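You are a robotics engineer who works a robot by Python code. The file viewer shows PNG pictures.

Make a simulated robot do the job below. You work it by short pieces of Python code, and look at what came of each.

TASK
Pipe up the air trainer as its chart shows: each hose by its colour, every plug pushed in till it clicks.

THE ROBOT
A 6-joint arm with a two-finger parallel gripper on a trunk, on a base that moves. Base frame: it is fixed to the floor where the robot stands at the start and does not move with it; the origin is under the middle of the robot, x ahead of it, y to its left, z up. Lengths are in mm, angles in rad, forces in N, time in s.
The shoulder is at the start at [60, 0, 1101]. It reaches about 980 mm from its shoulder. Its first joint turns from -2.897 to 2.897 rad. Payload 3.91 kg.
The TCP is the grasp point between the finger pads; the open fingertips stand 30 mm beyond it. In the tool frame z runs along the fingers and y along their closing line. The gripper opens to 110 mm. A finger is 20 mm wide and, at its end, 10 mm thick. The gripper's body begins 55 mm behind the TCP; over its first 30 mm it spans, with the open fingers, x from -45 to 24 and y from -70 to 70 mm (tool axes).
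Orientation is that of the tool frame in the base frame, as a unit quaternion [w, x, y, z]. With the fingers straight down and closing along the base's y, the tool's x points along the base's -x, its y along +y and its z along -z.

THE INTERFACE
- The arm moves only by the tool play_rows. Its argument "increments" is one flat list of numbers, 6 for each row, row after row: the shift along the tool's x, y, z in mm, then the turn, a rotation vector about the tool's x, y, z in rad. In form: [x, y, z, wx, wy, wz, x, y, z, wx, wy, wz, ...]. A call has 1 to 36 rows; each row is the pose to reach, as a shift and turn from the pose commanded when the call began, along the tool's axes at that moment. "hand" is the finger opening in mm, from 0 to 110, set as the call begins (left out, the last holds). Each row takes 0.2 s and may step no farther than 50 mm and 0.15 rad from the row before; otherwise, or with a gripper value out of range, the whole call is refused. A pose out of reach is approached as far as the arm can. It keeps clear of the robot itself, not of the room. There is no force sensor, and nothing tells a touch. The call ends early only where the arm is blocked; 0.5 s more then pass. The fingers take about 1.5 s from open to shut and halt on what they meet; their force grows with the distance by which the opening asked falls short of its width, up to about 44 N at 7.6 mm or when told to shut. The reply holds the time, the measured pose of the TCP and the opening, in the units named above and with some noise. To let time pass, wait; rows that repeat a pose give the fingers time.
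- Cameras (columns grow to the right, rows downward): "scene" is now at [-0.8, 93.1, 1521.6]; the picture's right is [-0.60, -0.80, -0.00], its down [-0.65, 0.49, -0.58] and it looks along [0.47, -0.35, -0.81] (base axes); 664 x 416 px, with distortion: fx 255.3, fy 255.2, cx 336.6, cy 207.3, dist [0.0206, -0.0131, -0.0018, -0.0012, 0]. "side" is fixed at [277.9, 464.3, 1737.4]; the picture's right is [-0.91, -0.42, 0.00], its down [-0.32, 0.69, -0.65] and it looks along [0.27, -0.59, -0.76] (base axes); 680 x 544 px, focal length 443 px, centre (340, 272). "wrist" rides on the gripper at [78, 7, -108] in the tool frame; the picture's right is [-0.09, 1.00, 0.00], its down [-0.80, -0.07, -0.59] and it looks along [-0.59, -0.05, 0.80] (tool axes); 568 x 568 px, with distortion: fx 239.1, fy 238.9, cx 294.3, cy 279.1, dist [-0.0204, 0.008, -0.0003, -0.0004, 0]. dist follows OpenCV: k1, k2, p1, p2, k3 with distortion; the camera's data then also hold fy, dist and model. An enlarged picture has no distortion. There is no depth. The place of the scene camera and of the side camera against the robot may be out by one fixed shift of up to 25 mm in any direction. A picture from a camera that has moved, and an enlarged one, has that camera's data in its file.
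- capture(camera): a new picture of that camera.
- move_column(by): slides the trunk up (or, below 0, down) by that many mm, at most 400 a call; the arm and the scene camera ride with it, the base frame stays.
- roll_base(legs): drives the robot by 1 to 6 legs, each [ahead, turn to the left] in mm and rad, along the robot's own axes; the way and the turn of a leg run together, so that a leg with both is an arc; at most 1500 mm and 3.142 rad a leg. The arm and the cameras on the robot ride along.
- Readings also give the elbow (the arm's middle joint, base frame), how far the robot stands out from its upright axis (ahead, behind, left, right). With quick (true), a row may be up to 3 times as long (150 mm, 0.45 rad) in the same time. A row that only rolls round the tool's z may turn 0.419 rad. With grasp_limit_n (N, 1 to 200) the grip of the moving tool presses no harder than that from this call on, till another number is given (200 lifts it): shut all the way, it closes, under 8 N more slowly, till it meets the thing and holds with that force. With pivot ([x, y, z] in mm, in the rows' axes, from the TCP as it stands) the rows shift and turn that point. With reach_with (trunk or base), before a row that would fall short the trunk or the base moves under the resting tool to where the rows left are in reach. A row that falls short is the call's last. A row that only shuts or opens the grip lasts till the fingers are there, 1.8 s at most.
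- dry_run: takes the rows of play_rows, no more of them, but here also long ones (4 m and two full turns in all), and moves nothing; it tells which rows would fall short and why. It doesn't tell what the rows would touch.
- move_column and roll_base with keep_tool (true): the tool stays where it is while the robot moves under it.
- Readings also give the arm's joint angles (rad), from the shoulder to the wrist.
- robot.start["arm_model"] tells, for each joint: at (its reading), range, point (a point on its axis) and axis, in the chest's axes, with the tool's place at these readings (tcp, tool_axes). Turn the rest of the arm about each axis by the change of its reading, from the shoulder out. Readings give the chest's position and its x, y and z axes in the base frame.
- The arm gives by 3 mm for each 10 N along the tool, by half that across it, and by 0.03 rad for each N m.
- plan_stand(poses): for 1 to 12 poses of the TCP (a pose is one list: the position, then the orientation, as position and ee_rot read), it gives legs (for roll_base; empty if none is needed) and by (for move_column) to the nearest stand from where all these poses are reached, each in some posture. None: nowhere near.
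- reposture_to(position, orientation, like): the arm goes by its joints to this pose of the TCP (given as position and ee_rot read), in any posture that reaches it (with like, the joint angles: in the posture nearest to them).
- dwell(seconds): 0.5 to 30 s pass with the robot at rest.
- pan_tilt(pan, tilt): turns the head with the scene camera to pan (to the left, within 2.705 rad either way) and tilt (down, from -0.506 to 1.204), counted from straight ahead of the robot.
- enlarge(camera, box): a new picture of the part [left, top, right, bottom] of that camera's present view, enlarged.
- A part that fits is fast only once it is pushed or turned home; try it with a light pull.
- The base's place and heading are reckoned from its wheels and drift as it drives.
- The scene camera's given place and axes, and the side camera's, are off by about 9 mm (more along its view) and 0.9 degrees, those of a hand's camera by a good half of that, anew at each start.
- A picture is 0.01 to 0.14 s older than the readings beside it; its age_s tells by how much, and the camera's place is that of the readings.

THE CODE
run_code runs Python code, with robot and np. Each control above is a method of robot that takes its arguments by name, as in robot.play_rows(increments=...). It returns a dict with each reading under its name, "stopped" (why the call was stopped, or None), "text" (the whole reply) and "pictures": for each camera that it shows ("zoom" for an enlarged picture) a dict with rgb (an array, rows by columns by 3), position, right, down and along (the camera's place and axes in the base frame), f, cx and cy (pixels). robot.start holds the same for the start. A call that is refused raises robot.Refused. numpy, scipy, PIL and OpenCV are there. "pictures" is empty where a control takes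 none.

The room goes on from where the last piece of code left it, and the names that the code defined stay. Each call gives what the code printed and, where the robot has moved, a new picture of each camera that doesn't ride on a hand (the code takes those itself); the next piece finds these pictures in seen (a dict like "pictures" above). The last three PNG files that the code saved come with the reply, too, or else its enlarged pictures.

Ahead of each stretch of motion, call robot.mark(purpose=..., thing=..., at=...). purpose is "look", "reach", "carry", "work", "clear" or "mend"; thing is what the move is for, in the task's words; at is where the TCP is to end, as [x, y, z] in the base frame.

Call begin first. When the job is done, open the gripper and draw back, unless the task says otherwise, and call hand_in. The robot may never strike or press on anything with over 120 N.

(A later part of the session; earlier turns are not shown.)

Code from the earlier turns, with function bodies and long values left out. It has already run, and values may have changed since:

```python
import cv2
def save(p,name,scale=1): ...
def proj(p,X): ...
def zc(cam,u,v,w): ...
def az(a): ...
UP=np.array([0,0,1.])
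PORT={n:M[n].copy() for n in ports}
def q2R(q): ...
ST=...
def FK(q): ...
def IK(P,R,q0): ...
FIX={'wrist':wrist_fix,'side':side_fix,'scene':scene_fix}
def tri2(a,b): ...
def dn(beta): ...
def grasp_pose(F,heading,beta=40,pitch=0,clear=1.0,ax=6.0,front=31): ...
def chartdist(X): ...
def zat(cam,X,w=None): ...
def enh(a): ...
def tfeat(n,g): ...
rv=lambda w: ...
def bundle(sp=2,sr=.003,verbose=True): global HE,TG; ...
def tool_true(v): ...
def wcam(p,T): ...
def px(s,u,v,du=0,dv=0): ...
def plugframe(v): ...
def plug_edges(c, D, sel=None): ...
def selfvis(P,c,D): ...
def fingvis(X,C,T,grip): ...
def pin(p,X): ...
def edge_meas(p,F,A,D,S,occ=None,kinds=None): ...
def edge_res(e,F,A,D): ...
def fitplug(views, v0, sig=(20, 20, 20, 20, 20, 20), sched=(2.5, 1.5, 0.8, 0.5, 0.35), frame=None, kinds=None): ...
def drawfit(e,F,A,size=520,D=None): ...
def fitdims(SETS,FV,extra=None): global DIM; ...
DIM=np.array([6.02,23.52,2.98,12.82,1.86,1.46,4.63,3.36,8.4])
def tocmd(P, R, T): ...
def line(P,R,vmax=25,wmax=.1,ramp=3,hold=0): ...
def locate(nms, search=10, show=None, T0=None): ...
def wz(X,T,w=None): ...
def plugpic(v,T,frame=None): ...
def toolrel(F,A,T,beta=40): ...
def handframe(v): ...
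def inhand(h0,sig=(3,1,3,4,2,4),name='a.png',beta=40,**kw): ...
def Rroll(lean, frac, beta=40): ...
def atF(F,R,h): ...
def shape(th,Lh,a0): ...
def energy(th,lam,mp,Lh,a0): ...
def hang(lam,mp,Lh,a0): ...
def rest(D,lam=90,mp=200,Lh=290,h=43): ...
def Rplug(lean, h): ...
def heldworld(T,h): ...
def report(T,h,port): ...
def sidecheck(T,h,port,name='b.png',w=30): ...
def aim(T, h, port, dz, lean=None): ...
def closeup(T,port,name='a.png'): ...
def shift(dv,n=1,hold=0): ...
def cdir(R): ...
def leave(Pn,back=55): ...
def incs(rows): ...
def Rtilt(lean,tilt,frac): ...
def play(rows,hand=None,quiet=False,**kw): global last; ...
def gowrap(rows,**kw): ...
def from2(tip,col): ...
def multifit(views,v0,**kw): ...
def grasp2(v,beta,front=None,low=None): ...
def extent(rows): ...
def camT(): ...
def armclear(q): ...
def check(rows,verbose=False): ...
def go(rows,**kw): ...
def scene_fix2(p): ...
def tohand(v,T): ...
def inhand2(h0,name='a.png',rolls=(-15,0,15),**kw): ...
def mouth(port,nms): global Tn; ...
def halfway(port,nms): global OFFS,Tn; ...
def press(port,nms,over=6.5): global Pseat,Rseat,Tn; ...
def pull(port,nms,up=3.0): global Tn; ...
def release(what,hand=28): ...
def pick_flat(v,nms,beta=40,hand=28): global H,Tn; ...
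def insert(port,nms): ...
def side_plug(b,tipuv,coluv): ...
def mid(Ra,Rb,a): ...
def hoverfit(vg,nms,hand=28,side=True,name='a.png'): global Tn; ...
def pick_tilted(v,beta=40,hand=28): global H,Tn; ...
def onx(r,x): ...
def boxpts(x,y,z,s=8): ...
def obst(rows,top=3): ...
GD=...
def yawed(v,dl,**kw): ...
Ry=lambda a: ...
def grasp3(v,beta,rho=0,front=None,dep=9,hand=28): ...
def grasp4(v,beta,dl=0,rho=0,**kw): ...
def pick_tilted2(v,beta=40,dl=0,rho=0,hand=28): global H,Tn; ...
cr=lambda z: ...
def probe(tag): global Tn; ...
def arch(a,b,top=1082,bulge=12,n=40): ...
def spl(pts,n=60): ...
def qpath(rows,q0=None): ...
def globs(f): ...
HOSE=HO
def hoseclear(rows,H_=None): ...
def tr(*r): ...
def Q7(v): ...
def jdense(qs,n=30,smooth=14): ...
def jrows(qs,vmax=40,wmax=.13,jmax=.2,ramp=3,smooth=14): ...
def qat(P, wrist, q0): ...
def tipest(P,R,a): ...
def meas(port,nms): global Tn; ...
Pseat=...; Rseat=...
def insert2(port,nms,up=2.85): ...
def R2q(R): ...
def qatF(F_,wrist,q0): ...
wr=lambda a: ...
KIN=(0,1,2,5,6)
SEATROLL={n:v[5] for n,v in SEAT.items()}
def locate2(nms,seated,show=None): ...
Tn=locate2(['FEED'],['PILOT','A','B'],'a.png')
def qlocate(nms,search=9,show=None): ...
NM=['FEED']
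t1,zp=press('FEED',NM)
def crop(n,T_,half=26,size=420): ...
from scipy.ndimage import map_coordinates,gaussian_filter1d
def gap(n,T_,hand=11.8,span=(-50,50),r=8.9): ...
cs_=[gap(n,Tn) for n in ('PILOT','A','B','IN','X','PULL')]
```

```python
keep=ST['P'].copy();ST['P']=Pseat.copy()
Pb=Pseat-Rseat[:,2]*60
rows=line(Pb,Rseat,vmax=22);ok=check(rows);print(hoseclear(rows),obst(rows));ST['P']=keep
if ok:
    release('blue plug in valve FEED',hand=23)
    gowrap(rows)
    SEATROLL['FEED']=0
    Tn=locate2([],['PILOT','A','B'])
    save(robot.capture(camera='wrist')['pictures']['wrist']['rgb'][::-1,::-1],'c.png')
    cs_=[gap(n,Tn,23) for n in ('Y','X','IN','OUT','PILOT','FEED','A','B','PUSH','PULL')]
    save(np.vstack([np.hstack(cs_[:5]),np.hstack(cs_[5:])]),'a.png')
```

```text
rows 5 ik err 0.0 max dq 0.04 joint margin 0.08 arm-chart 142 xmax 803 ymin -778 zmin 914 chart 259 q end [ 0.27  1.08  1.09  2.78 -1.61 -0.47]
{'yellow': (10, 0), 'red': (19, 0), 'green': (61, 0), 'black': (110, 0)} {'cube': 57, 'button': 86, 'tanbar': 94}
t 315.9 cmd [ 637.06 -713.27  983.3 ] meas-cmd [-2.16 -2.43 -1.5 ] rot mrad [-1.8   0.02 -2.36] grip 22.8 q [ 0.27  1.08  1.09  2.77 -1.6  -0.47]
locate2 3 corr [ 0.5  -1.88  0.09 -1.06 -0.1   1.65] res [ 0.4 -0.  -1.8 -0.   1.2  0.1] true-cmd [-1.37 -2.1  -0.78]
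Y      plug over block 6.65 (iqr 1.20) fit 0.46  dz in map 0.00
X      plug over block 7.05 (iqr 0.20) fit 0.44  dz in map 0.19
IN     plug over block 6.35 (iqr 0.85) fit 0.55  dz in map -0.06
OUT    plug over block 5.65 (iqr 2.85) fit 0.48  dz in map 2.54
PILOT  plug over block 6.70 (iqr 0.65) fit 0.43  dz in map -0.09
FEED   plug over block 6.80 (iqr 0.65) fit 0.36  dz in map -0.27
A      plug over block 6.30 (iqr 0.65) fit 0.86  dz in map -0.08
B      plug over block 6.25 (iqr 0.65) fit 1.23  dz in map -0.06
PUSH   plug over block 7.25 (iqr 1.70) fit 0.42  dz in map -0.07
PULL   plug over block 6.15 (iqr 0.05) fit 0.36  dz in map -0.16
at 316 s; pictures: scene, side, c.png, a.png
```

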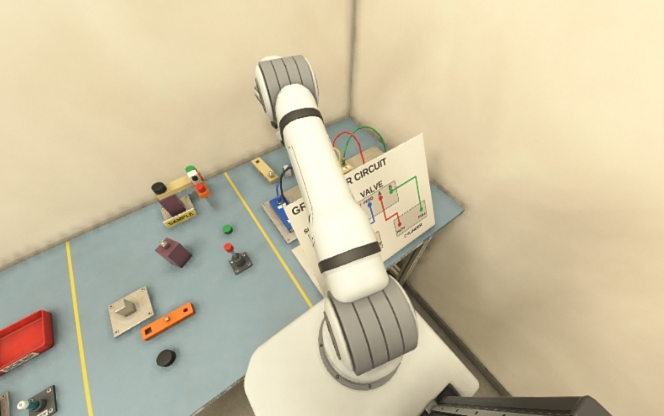

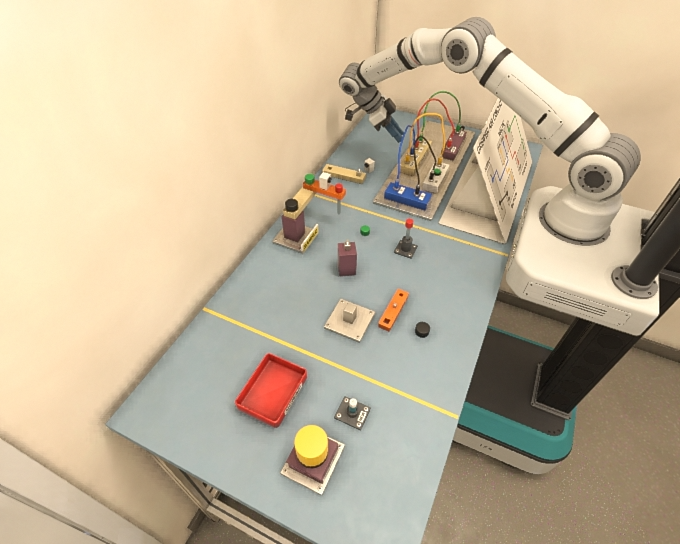

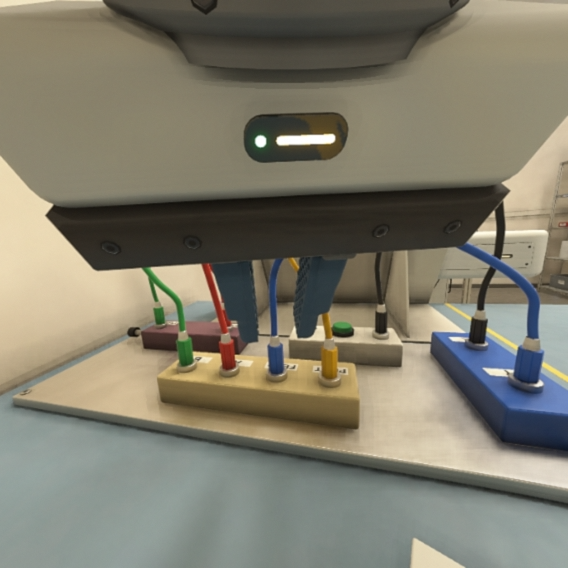

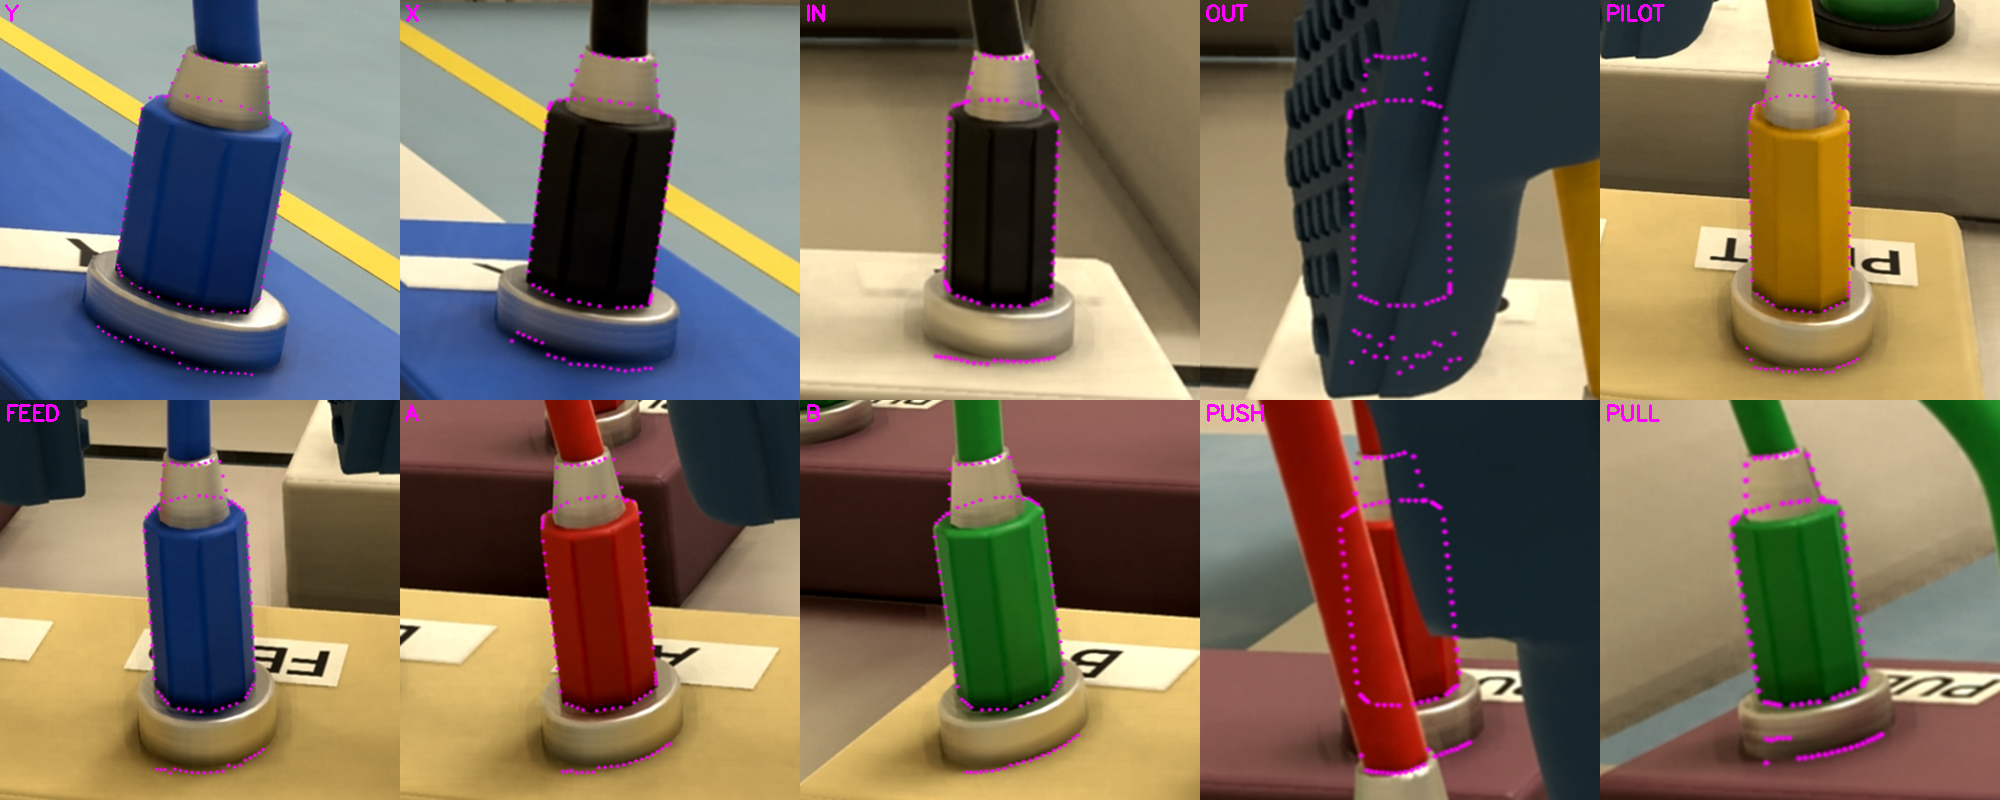

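```python
HOSE['blue']=arch('Y','FEED',top=1050)+[12,0,0]
qa=IK(ST['P'],ST['R'],ST['q'])[0];qb=qat(np.array([668,-700,1045.]),[2.74,-1.52,-.47],qa);qe=qat(np.array([680,-690,1150.]),[2.70,-1.55,-.47],qa)
rows,QQ=jrows([qa,qb,qe],vmax=30);print(hoseclear(rows),hoseclear(rows[-1:]),obst(rows),max(FK(q_)[2][5][0] for q_ in QQ))
xm=max((P_+GD@R_.T)[:,0].max() for P_,R_ in rows);print(xm)
if xm<812:
    robot.mark(purpose='clear',thing='air trainer',at=[float(x) for x in rows[-1][0]])
    if go(rows,hand=50) is not None:
        Tn=camT();save(robot.capture(camera='wrist')['pictures']['wrist']['rgb'][::-1,::-1],'c.png')
        Tn=locate2(['ts1','ts2','ts3','ts4'],['PILOT','A','B'])
        cs_=[gap(n,Tn,50) for n in ('Y','X','IN','OUT','PILOT','FEED','A','B','PUSH','PULL')]
        save(np.vstack([np.hstack(cs_[:5]),np.hstack(cs_[5:])]),'a.png')
        z=FIX['side'](zc('side',440,150,170));save(z['rgb'],'b.png',1.4)
```

```text
{'yellow': (28, 0), 'red': (56, 0), 'green': (87, 0), 'black': (128, 0), 'blue': (28, 0)} {'yellow': (107, 0), 'red': (144, 0), 'green': (174, 0), 'black': (151, 0), 'blue': (100, 0)} {'cube': 85, 'tanbar': 123, 'button': 135} 767.3440577688993
824.9402447412991
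at 316 s; pictures: none, as the robot has not moved
```

```python
qb=qat(np.array([658,-702,1045.]),[2.72,-1.46,-.47],qa);qe=qat(np.array([680,-690,1160.]),[2.68,-1.38,-.47],qa)
rows,QQ=jrows([qa,qb,qe],vmax=30);hc=hoseclear(rows);print(hc,hoseclear(rows[-1:]),obst(rows),max(FK(q_)[2][5][0] for q_ in QQ))
xm=max((P_+GD@R_.T)[:,0].max() for P_,R_ in rows);print(xm)
if xm<812 and min(v[0] for v in hc.values())>22:
    robot.mark(purpose='clear',thing='air trainer',at=[float(x) for x in rows[-1][0]])
    if go(rows,hand=50) is not None:
        Tn=camT();save(robot.capture(camera='wrist')['pictures']['wrist']['rgb'][::-1,::-1],'c.png')
        Tn=locate2(['ts1','ts2','ts3','ts4'],['PILOT','A','B'])
        cs_=[gap(n,Tn,50) for n in ('Y','X','IN','OUT','PILOT','FEED','A','B','PUSH','PULL')]
        save(np.vstack([np.hstack(cs_[:5]),np.hstack(cs_[5:])]),'a.png')
        z=FIX['side'](zc('side',440,150,170));save(z['rgb'],'b.png',1.4)
```

```text
{'yellow': (27, 0), 'red': (54, 0), 'green': (86, 0), 'black': (124, 2), 'blue': (27, 0)} {'yellow': (112, 0), 'red': (151, 0), 'green': (182, 0), 'black': (156, 0), 'blue': (107, 0)} {'cube': 86, 'tanbar': 123, 'button': 134} 765.1051930210039
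815.0071548882169
at 316 s; pictures: none, as the robot has not moved
```

```python
qb=qat(np.array([650,-704,1045.]),[2.72,-1.44,-.47],qa);qe=qat(np.array([672,-690,1165.]),[2.68,-1.36,-.47],qa)
rows,QQ=jrows([qa,qb,qe],vmax=30);hc=hoseclear(rows);print(hc,hoseclear(rows[-1:]),obst(rows),max(FK(q_)[2][5][0] for q_ in QQ))
xm=max((P_+GD@R_.T)[:,0].max() for P_,R_ in rows);print(xm)
if xm<812 and min(v[0] for v in hc.values())>22:
    robot.mark(purpose='clear',thing='air trainer',at=[float(x) for x in rows[-1][0]])
    if go(rows,hand=50) is not None:
        Tn=camT();save(robot.capture(camera='wrist')['pictures']['wrist']['rgb'][::-1,::-1],'c.png')
        Tn=locate2(['ts1','ts2','ts3','ts4'],['PILOT','A','B'])
        cs_=[gap(n,Tn,50) for n in ('Y','X','IN','OUT','PILOT','FEED','A','B','PUSH','PULL')]
        save(np.vstack([np.hstack(cs_[:5]),np.hstack(cs_[5:])]),'a.png')
        z=FIX['side'](zc('side',440,150,170));save(z['rgb'],'b.png',1.4)
```

```text
{'yellow': (26, 0), 'red': (53, 0), 'green': (85, 0), 'black': (120, 2), 'blue': (26, 0)} {'yellow': (109, 0), 'red': (148, 0), 'green': (180, 0), 'black': (152, 0), 'blue': (106, 0)} {'cube': 87, 'tanbar': 123, 'button': 133} 764.0125855135869
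813.9220256129998
at 316 s; pictures: none, as the robot has not moved
```

```python
print([round((P_+GD@R_.T)[:,0].max()) for P_,R_ in rows],[round(FK(q_)[2][5][0]) for q_ in QQ],FK(ST['q'])[2][5][0])
robot.mark(purpose='clear',thing='air trainer',at=[float(x) for x in rows[-1][0]])
if go(rows,hand=50) is not None:
    Tn=camT();save(robot.capture(camera='wrist')['pictures']['wrist']['rgb'][::-1,::-1],'c.png')
    Tn=locate2(['ts1','ts2','ts3','ts4'],['PILOT','A','B'])
    cs_=[gap(n,Tn,50) for n in ('Y','X','IN','OUT','PILOT','FEED','A','B','PUSH','PULL')]
    save(np.vstack([np.hstack(cs_[:5]),np.hstack(cs_[5:])]),'a.png')
    z=FIX['side'](zc('side',440,150,170));save(z['rgb'],'b.png',1.4)
```

```text
[814, 809, 804, 804, 804, 804, 802, 800, 799] [764, 758, 750, 743, 737, 731, 724, 718, 716] 764.6235977413127
rows 9 ik err 0.0 max dq 0.06 joint margin 0.09 arm-chart 149 xmax 805 ymin -765 zmin 962 chart 263 q end [ 0.19  0.67  1.29  2.68 -1.36 -0.47]
t 318.2 cmd [ 672. -690. 1165.] meas-cmd [-2.3 -3.6 -2.9] rot mrad [-2.29 -2.72 -3.21] grip 49.8 q [ 0.2   0.66  1.3   2.68 -1.35 -0.47]
locate2 6 corr [ 0.43 -1.1   0.07 -0.96  0.25 -1.1 ] res [ 0.4  0.1 -0.3  0.  -0.3  0.4  0.3 -0.9 -0.3  0.6  0.7 -0.4] true-cmd [-2.2  -2.52 -1.26]
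Y      plug over block 5.05 (iqr 2.10) fit 0.91  dz in map -0.04
X      plug over block 3.50 (iqr 1.90) fit 0.48  dz in map 0.30
IN     plug over block 5.30 (iqr 3.35) fit 0.51  dz in map 0.34
OUT    plug over block 7.65 (iqr 0.30) fit 0.49  dz in map 1.29
PILOT  plug over block 6.65 (iqr 0.20) fit 0.41  dz in map 0.02
FEED   plug over block 6.50 (iqr 1.65) fit 0.49  dz in map -0.38
A      plug over block 6.95 (iqr 1.10) fit 0.56  dz in map -0.16
B      plug over block 6.35 (iqr 0.25) fit 0.53  dz in map -0.12
PUSH   plug over block 6.50 (iqr 0.20) fit 0.55  dz in map 0.09
PULL   plug over block 6.20 (iqr 0.10) fit 0.44  dz in map -0.22
at 318 s; pictures: scene, side, c.png, a.png, b.png
```

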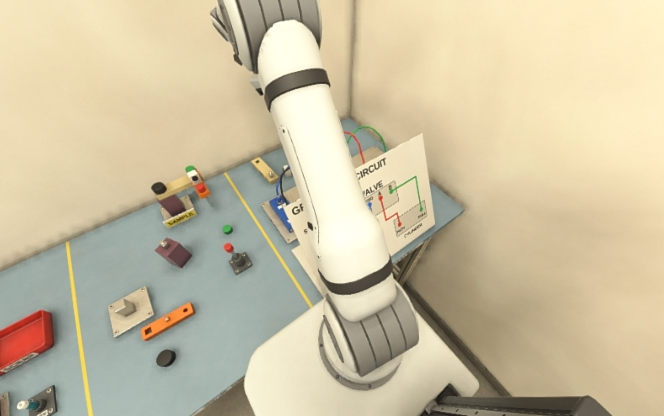

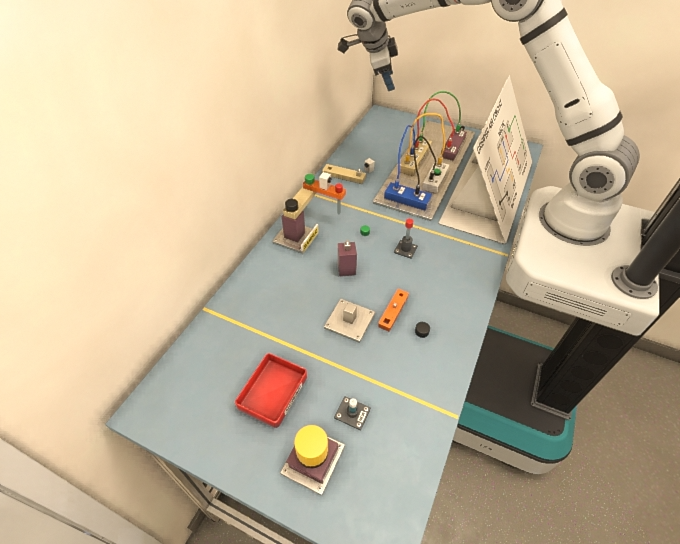

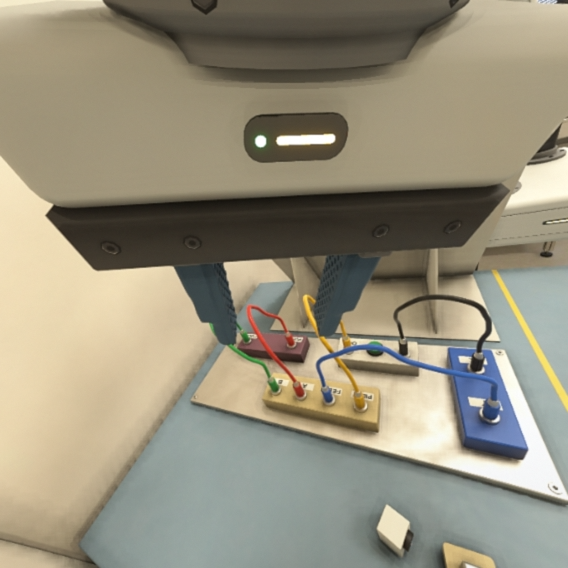

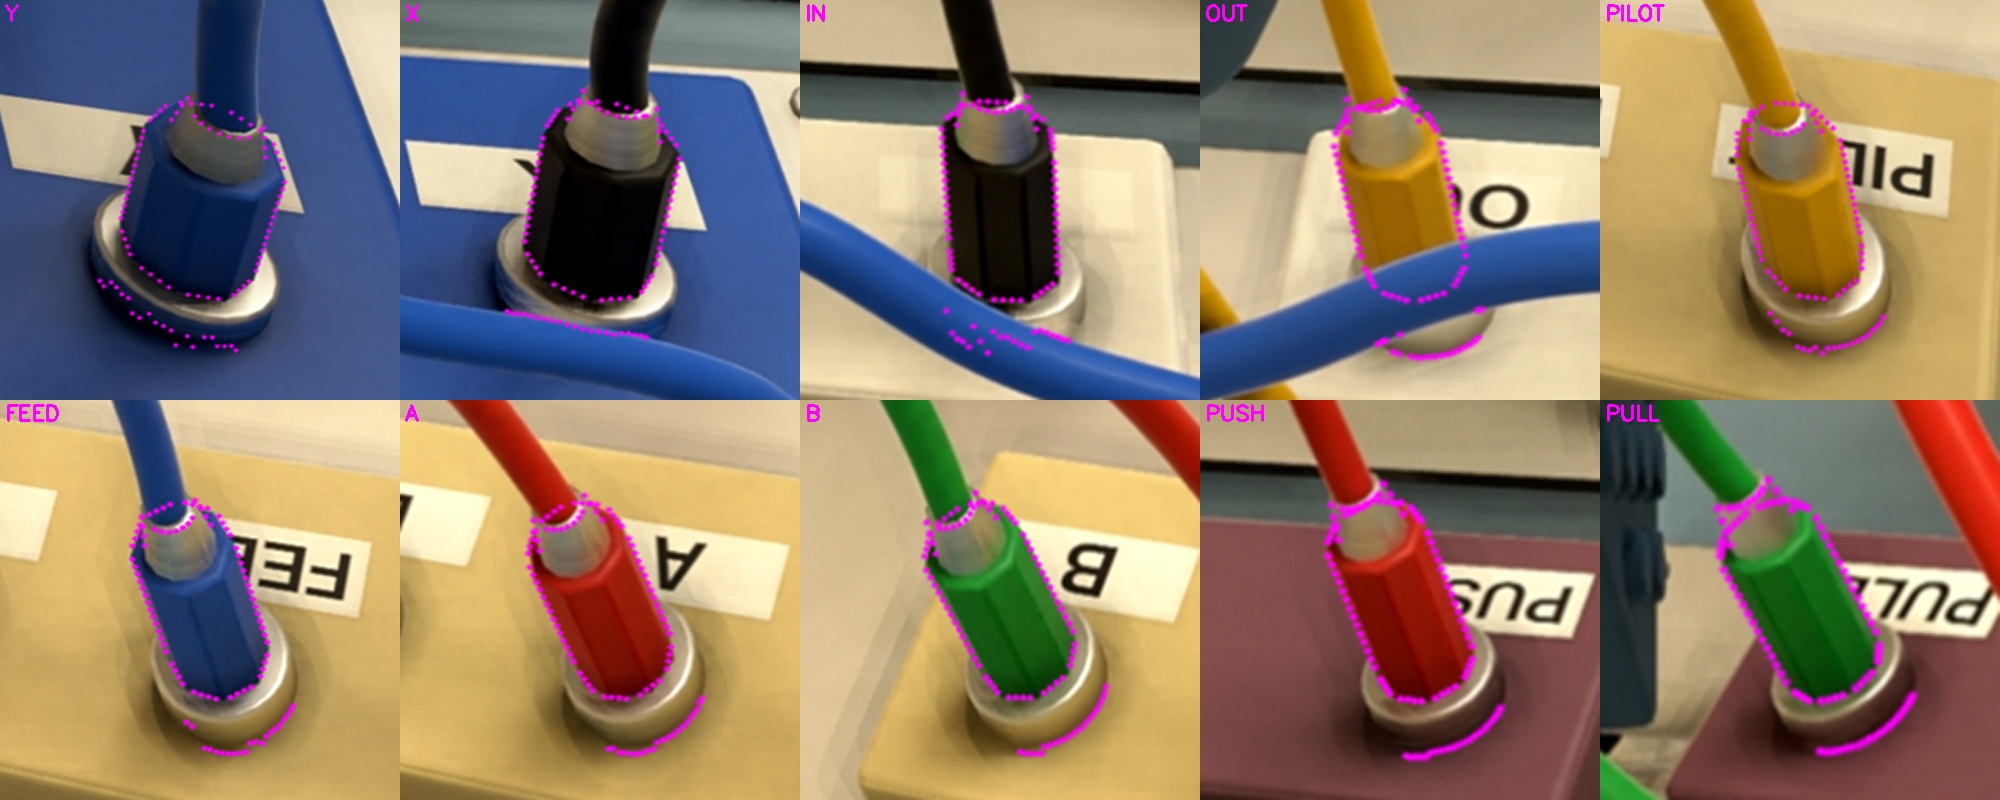

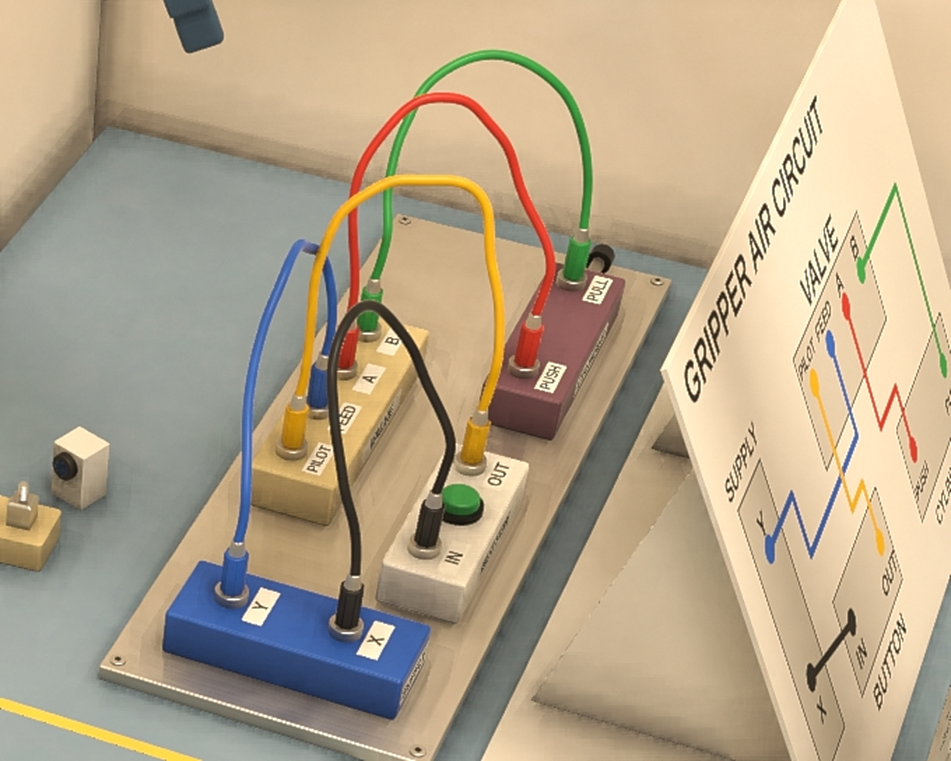

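```python
ims=[]
for n in ('IN','OUT','PUSH','PULL','X','PILOT'):
    zz=FIX['side'](zat('side',PORT[n]+[0,0,12],24));best=None
    def fr(u):
        d_=PORT[n]-zz['position'];d_[2]=0;d_/=np.linalg.norm(d_);return plugframe(np.r_[PORT[n]+u[0]*np.cross(UP,d_)+u[1]*d_+u[2]*UP,18,90,u[5]])
    for ro in(-15,0,15):
        o=fitplug([(zz,None)],[0,0,0,0,0,ro],sig=(3,.05,3,1,1,15),sched=(2,1.5,.8,.5),frame=fr,kinds=KIN)
        if best is None or o[3]<best[3]: best=o
    print(n,'dz %.2f fit %.2f'%(best[0][2],best[3]))
    ims.append(cv2.resize(np.ascontiguousarray(enh(zz['rgb'])[72:472,200:480]),None,fx=1.1,fy=1.1))
save(np.hstack(ims),'a.png')
n='OUT';zz=plugpic(np.r_[PORT[n],18,90,0],Tn)
for n in('IN','OUT','PUSH'):
    zz=plugpic(np.r_[PORT[n],18,90,0],Tn)
    o=fitplug([(zz,(Tn,50))],[0,0,0,0,0,0],sig=(3,.05,3,1,1,15),sched=(1.2,.8,.5),frame=fr,kinds=(0,6));print('wrist, collar top only',n,'dz %.2f'%o[0][2])
now=robot.capture(camera='side')['pictures']['side']['rgb'];st=robot.start['pictures']['side']['rgb']
save(np.hstack([st,now]),'b.png',1.3)
```

```text
IN dz -0.21 fit 1.27
OUT dz -0.00 fit 1.25
PUSH dz -0.11 fit 1.12
PULL dz -0.42 fit 0.90
X dz 0.05 fit 0.64
PILOT dz -0.12 fit 0.77
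wrist, collar top only IN dz 1.08
wrist, collar top only OUT dz 1.40
wrist, collar top only PUSH dz 1.12
at 318 s; pictures: a.png, b.png
```

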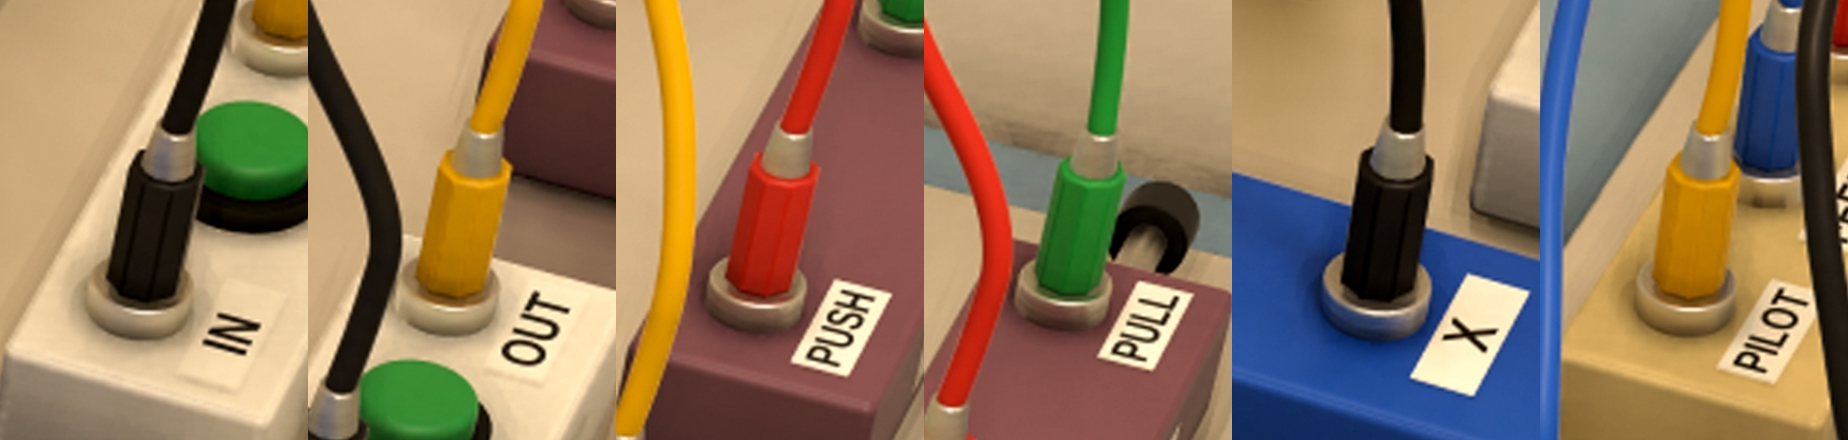

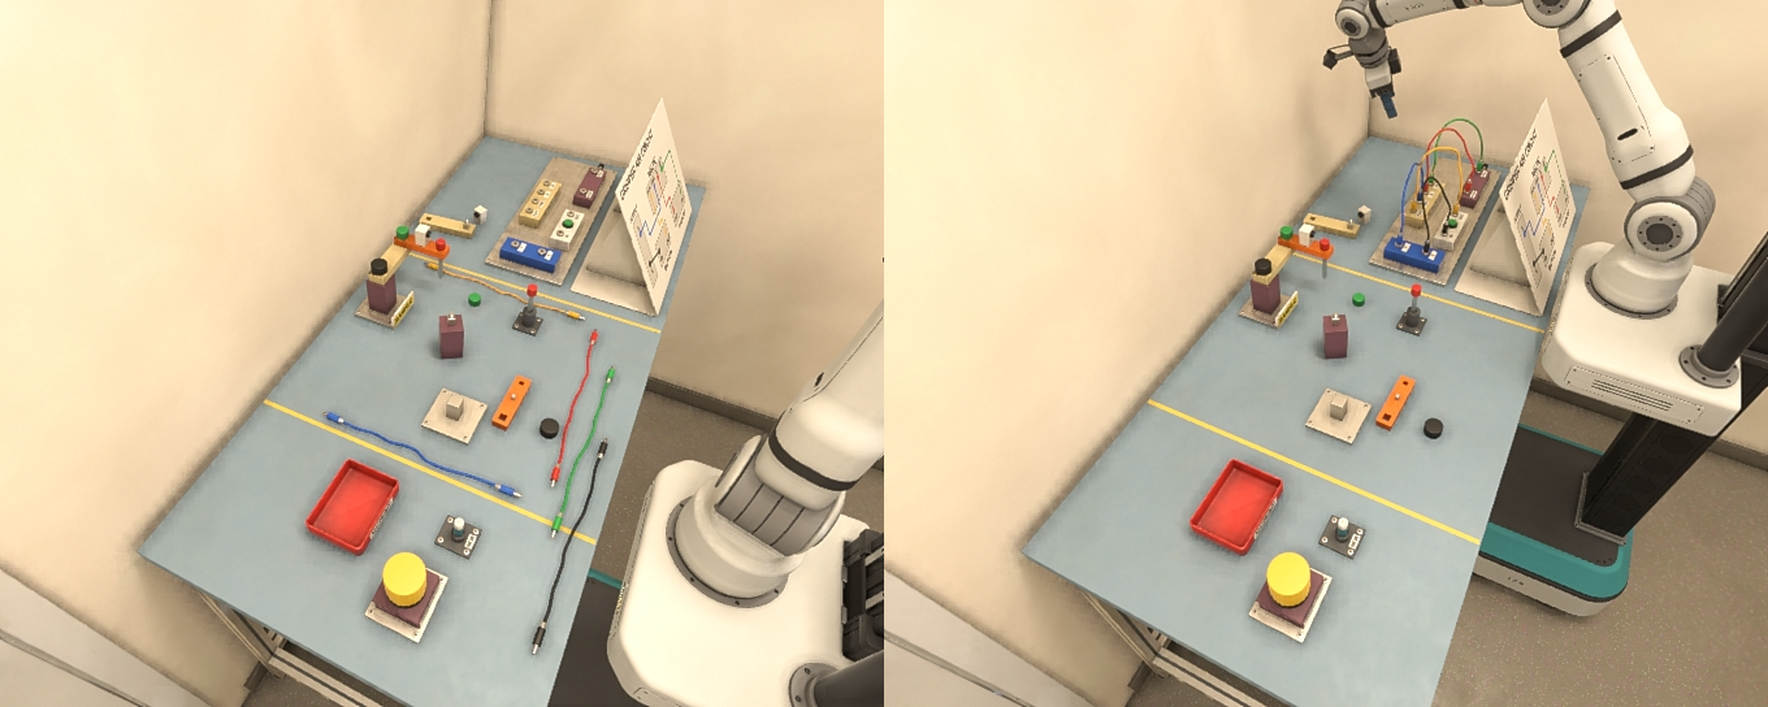

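Request:
hand_in()

```text
Handed in.
```

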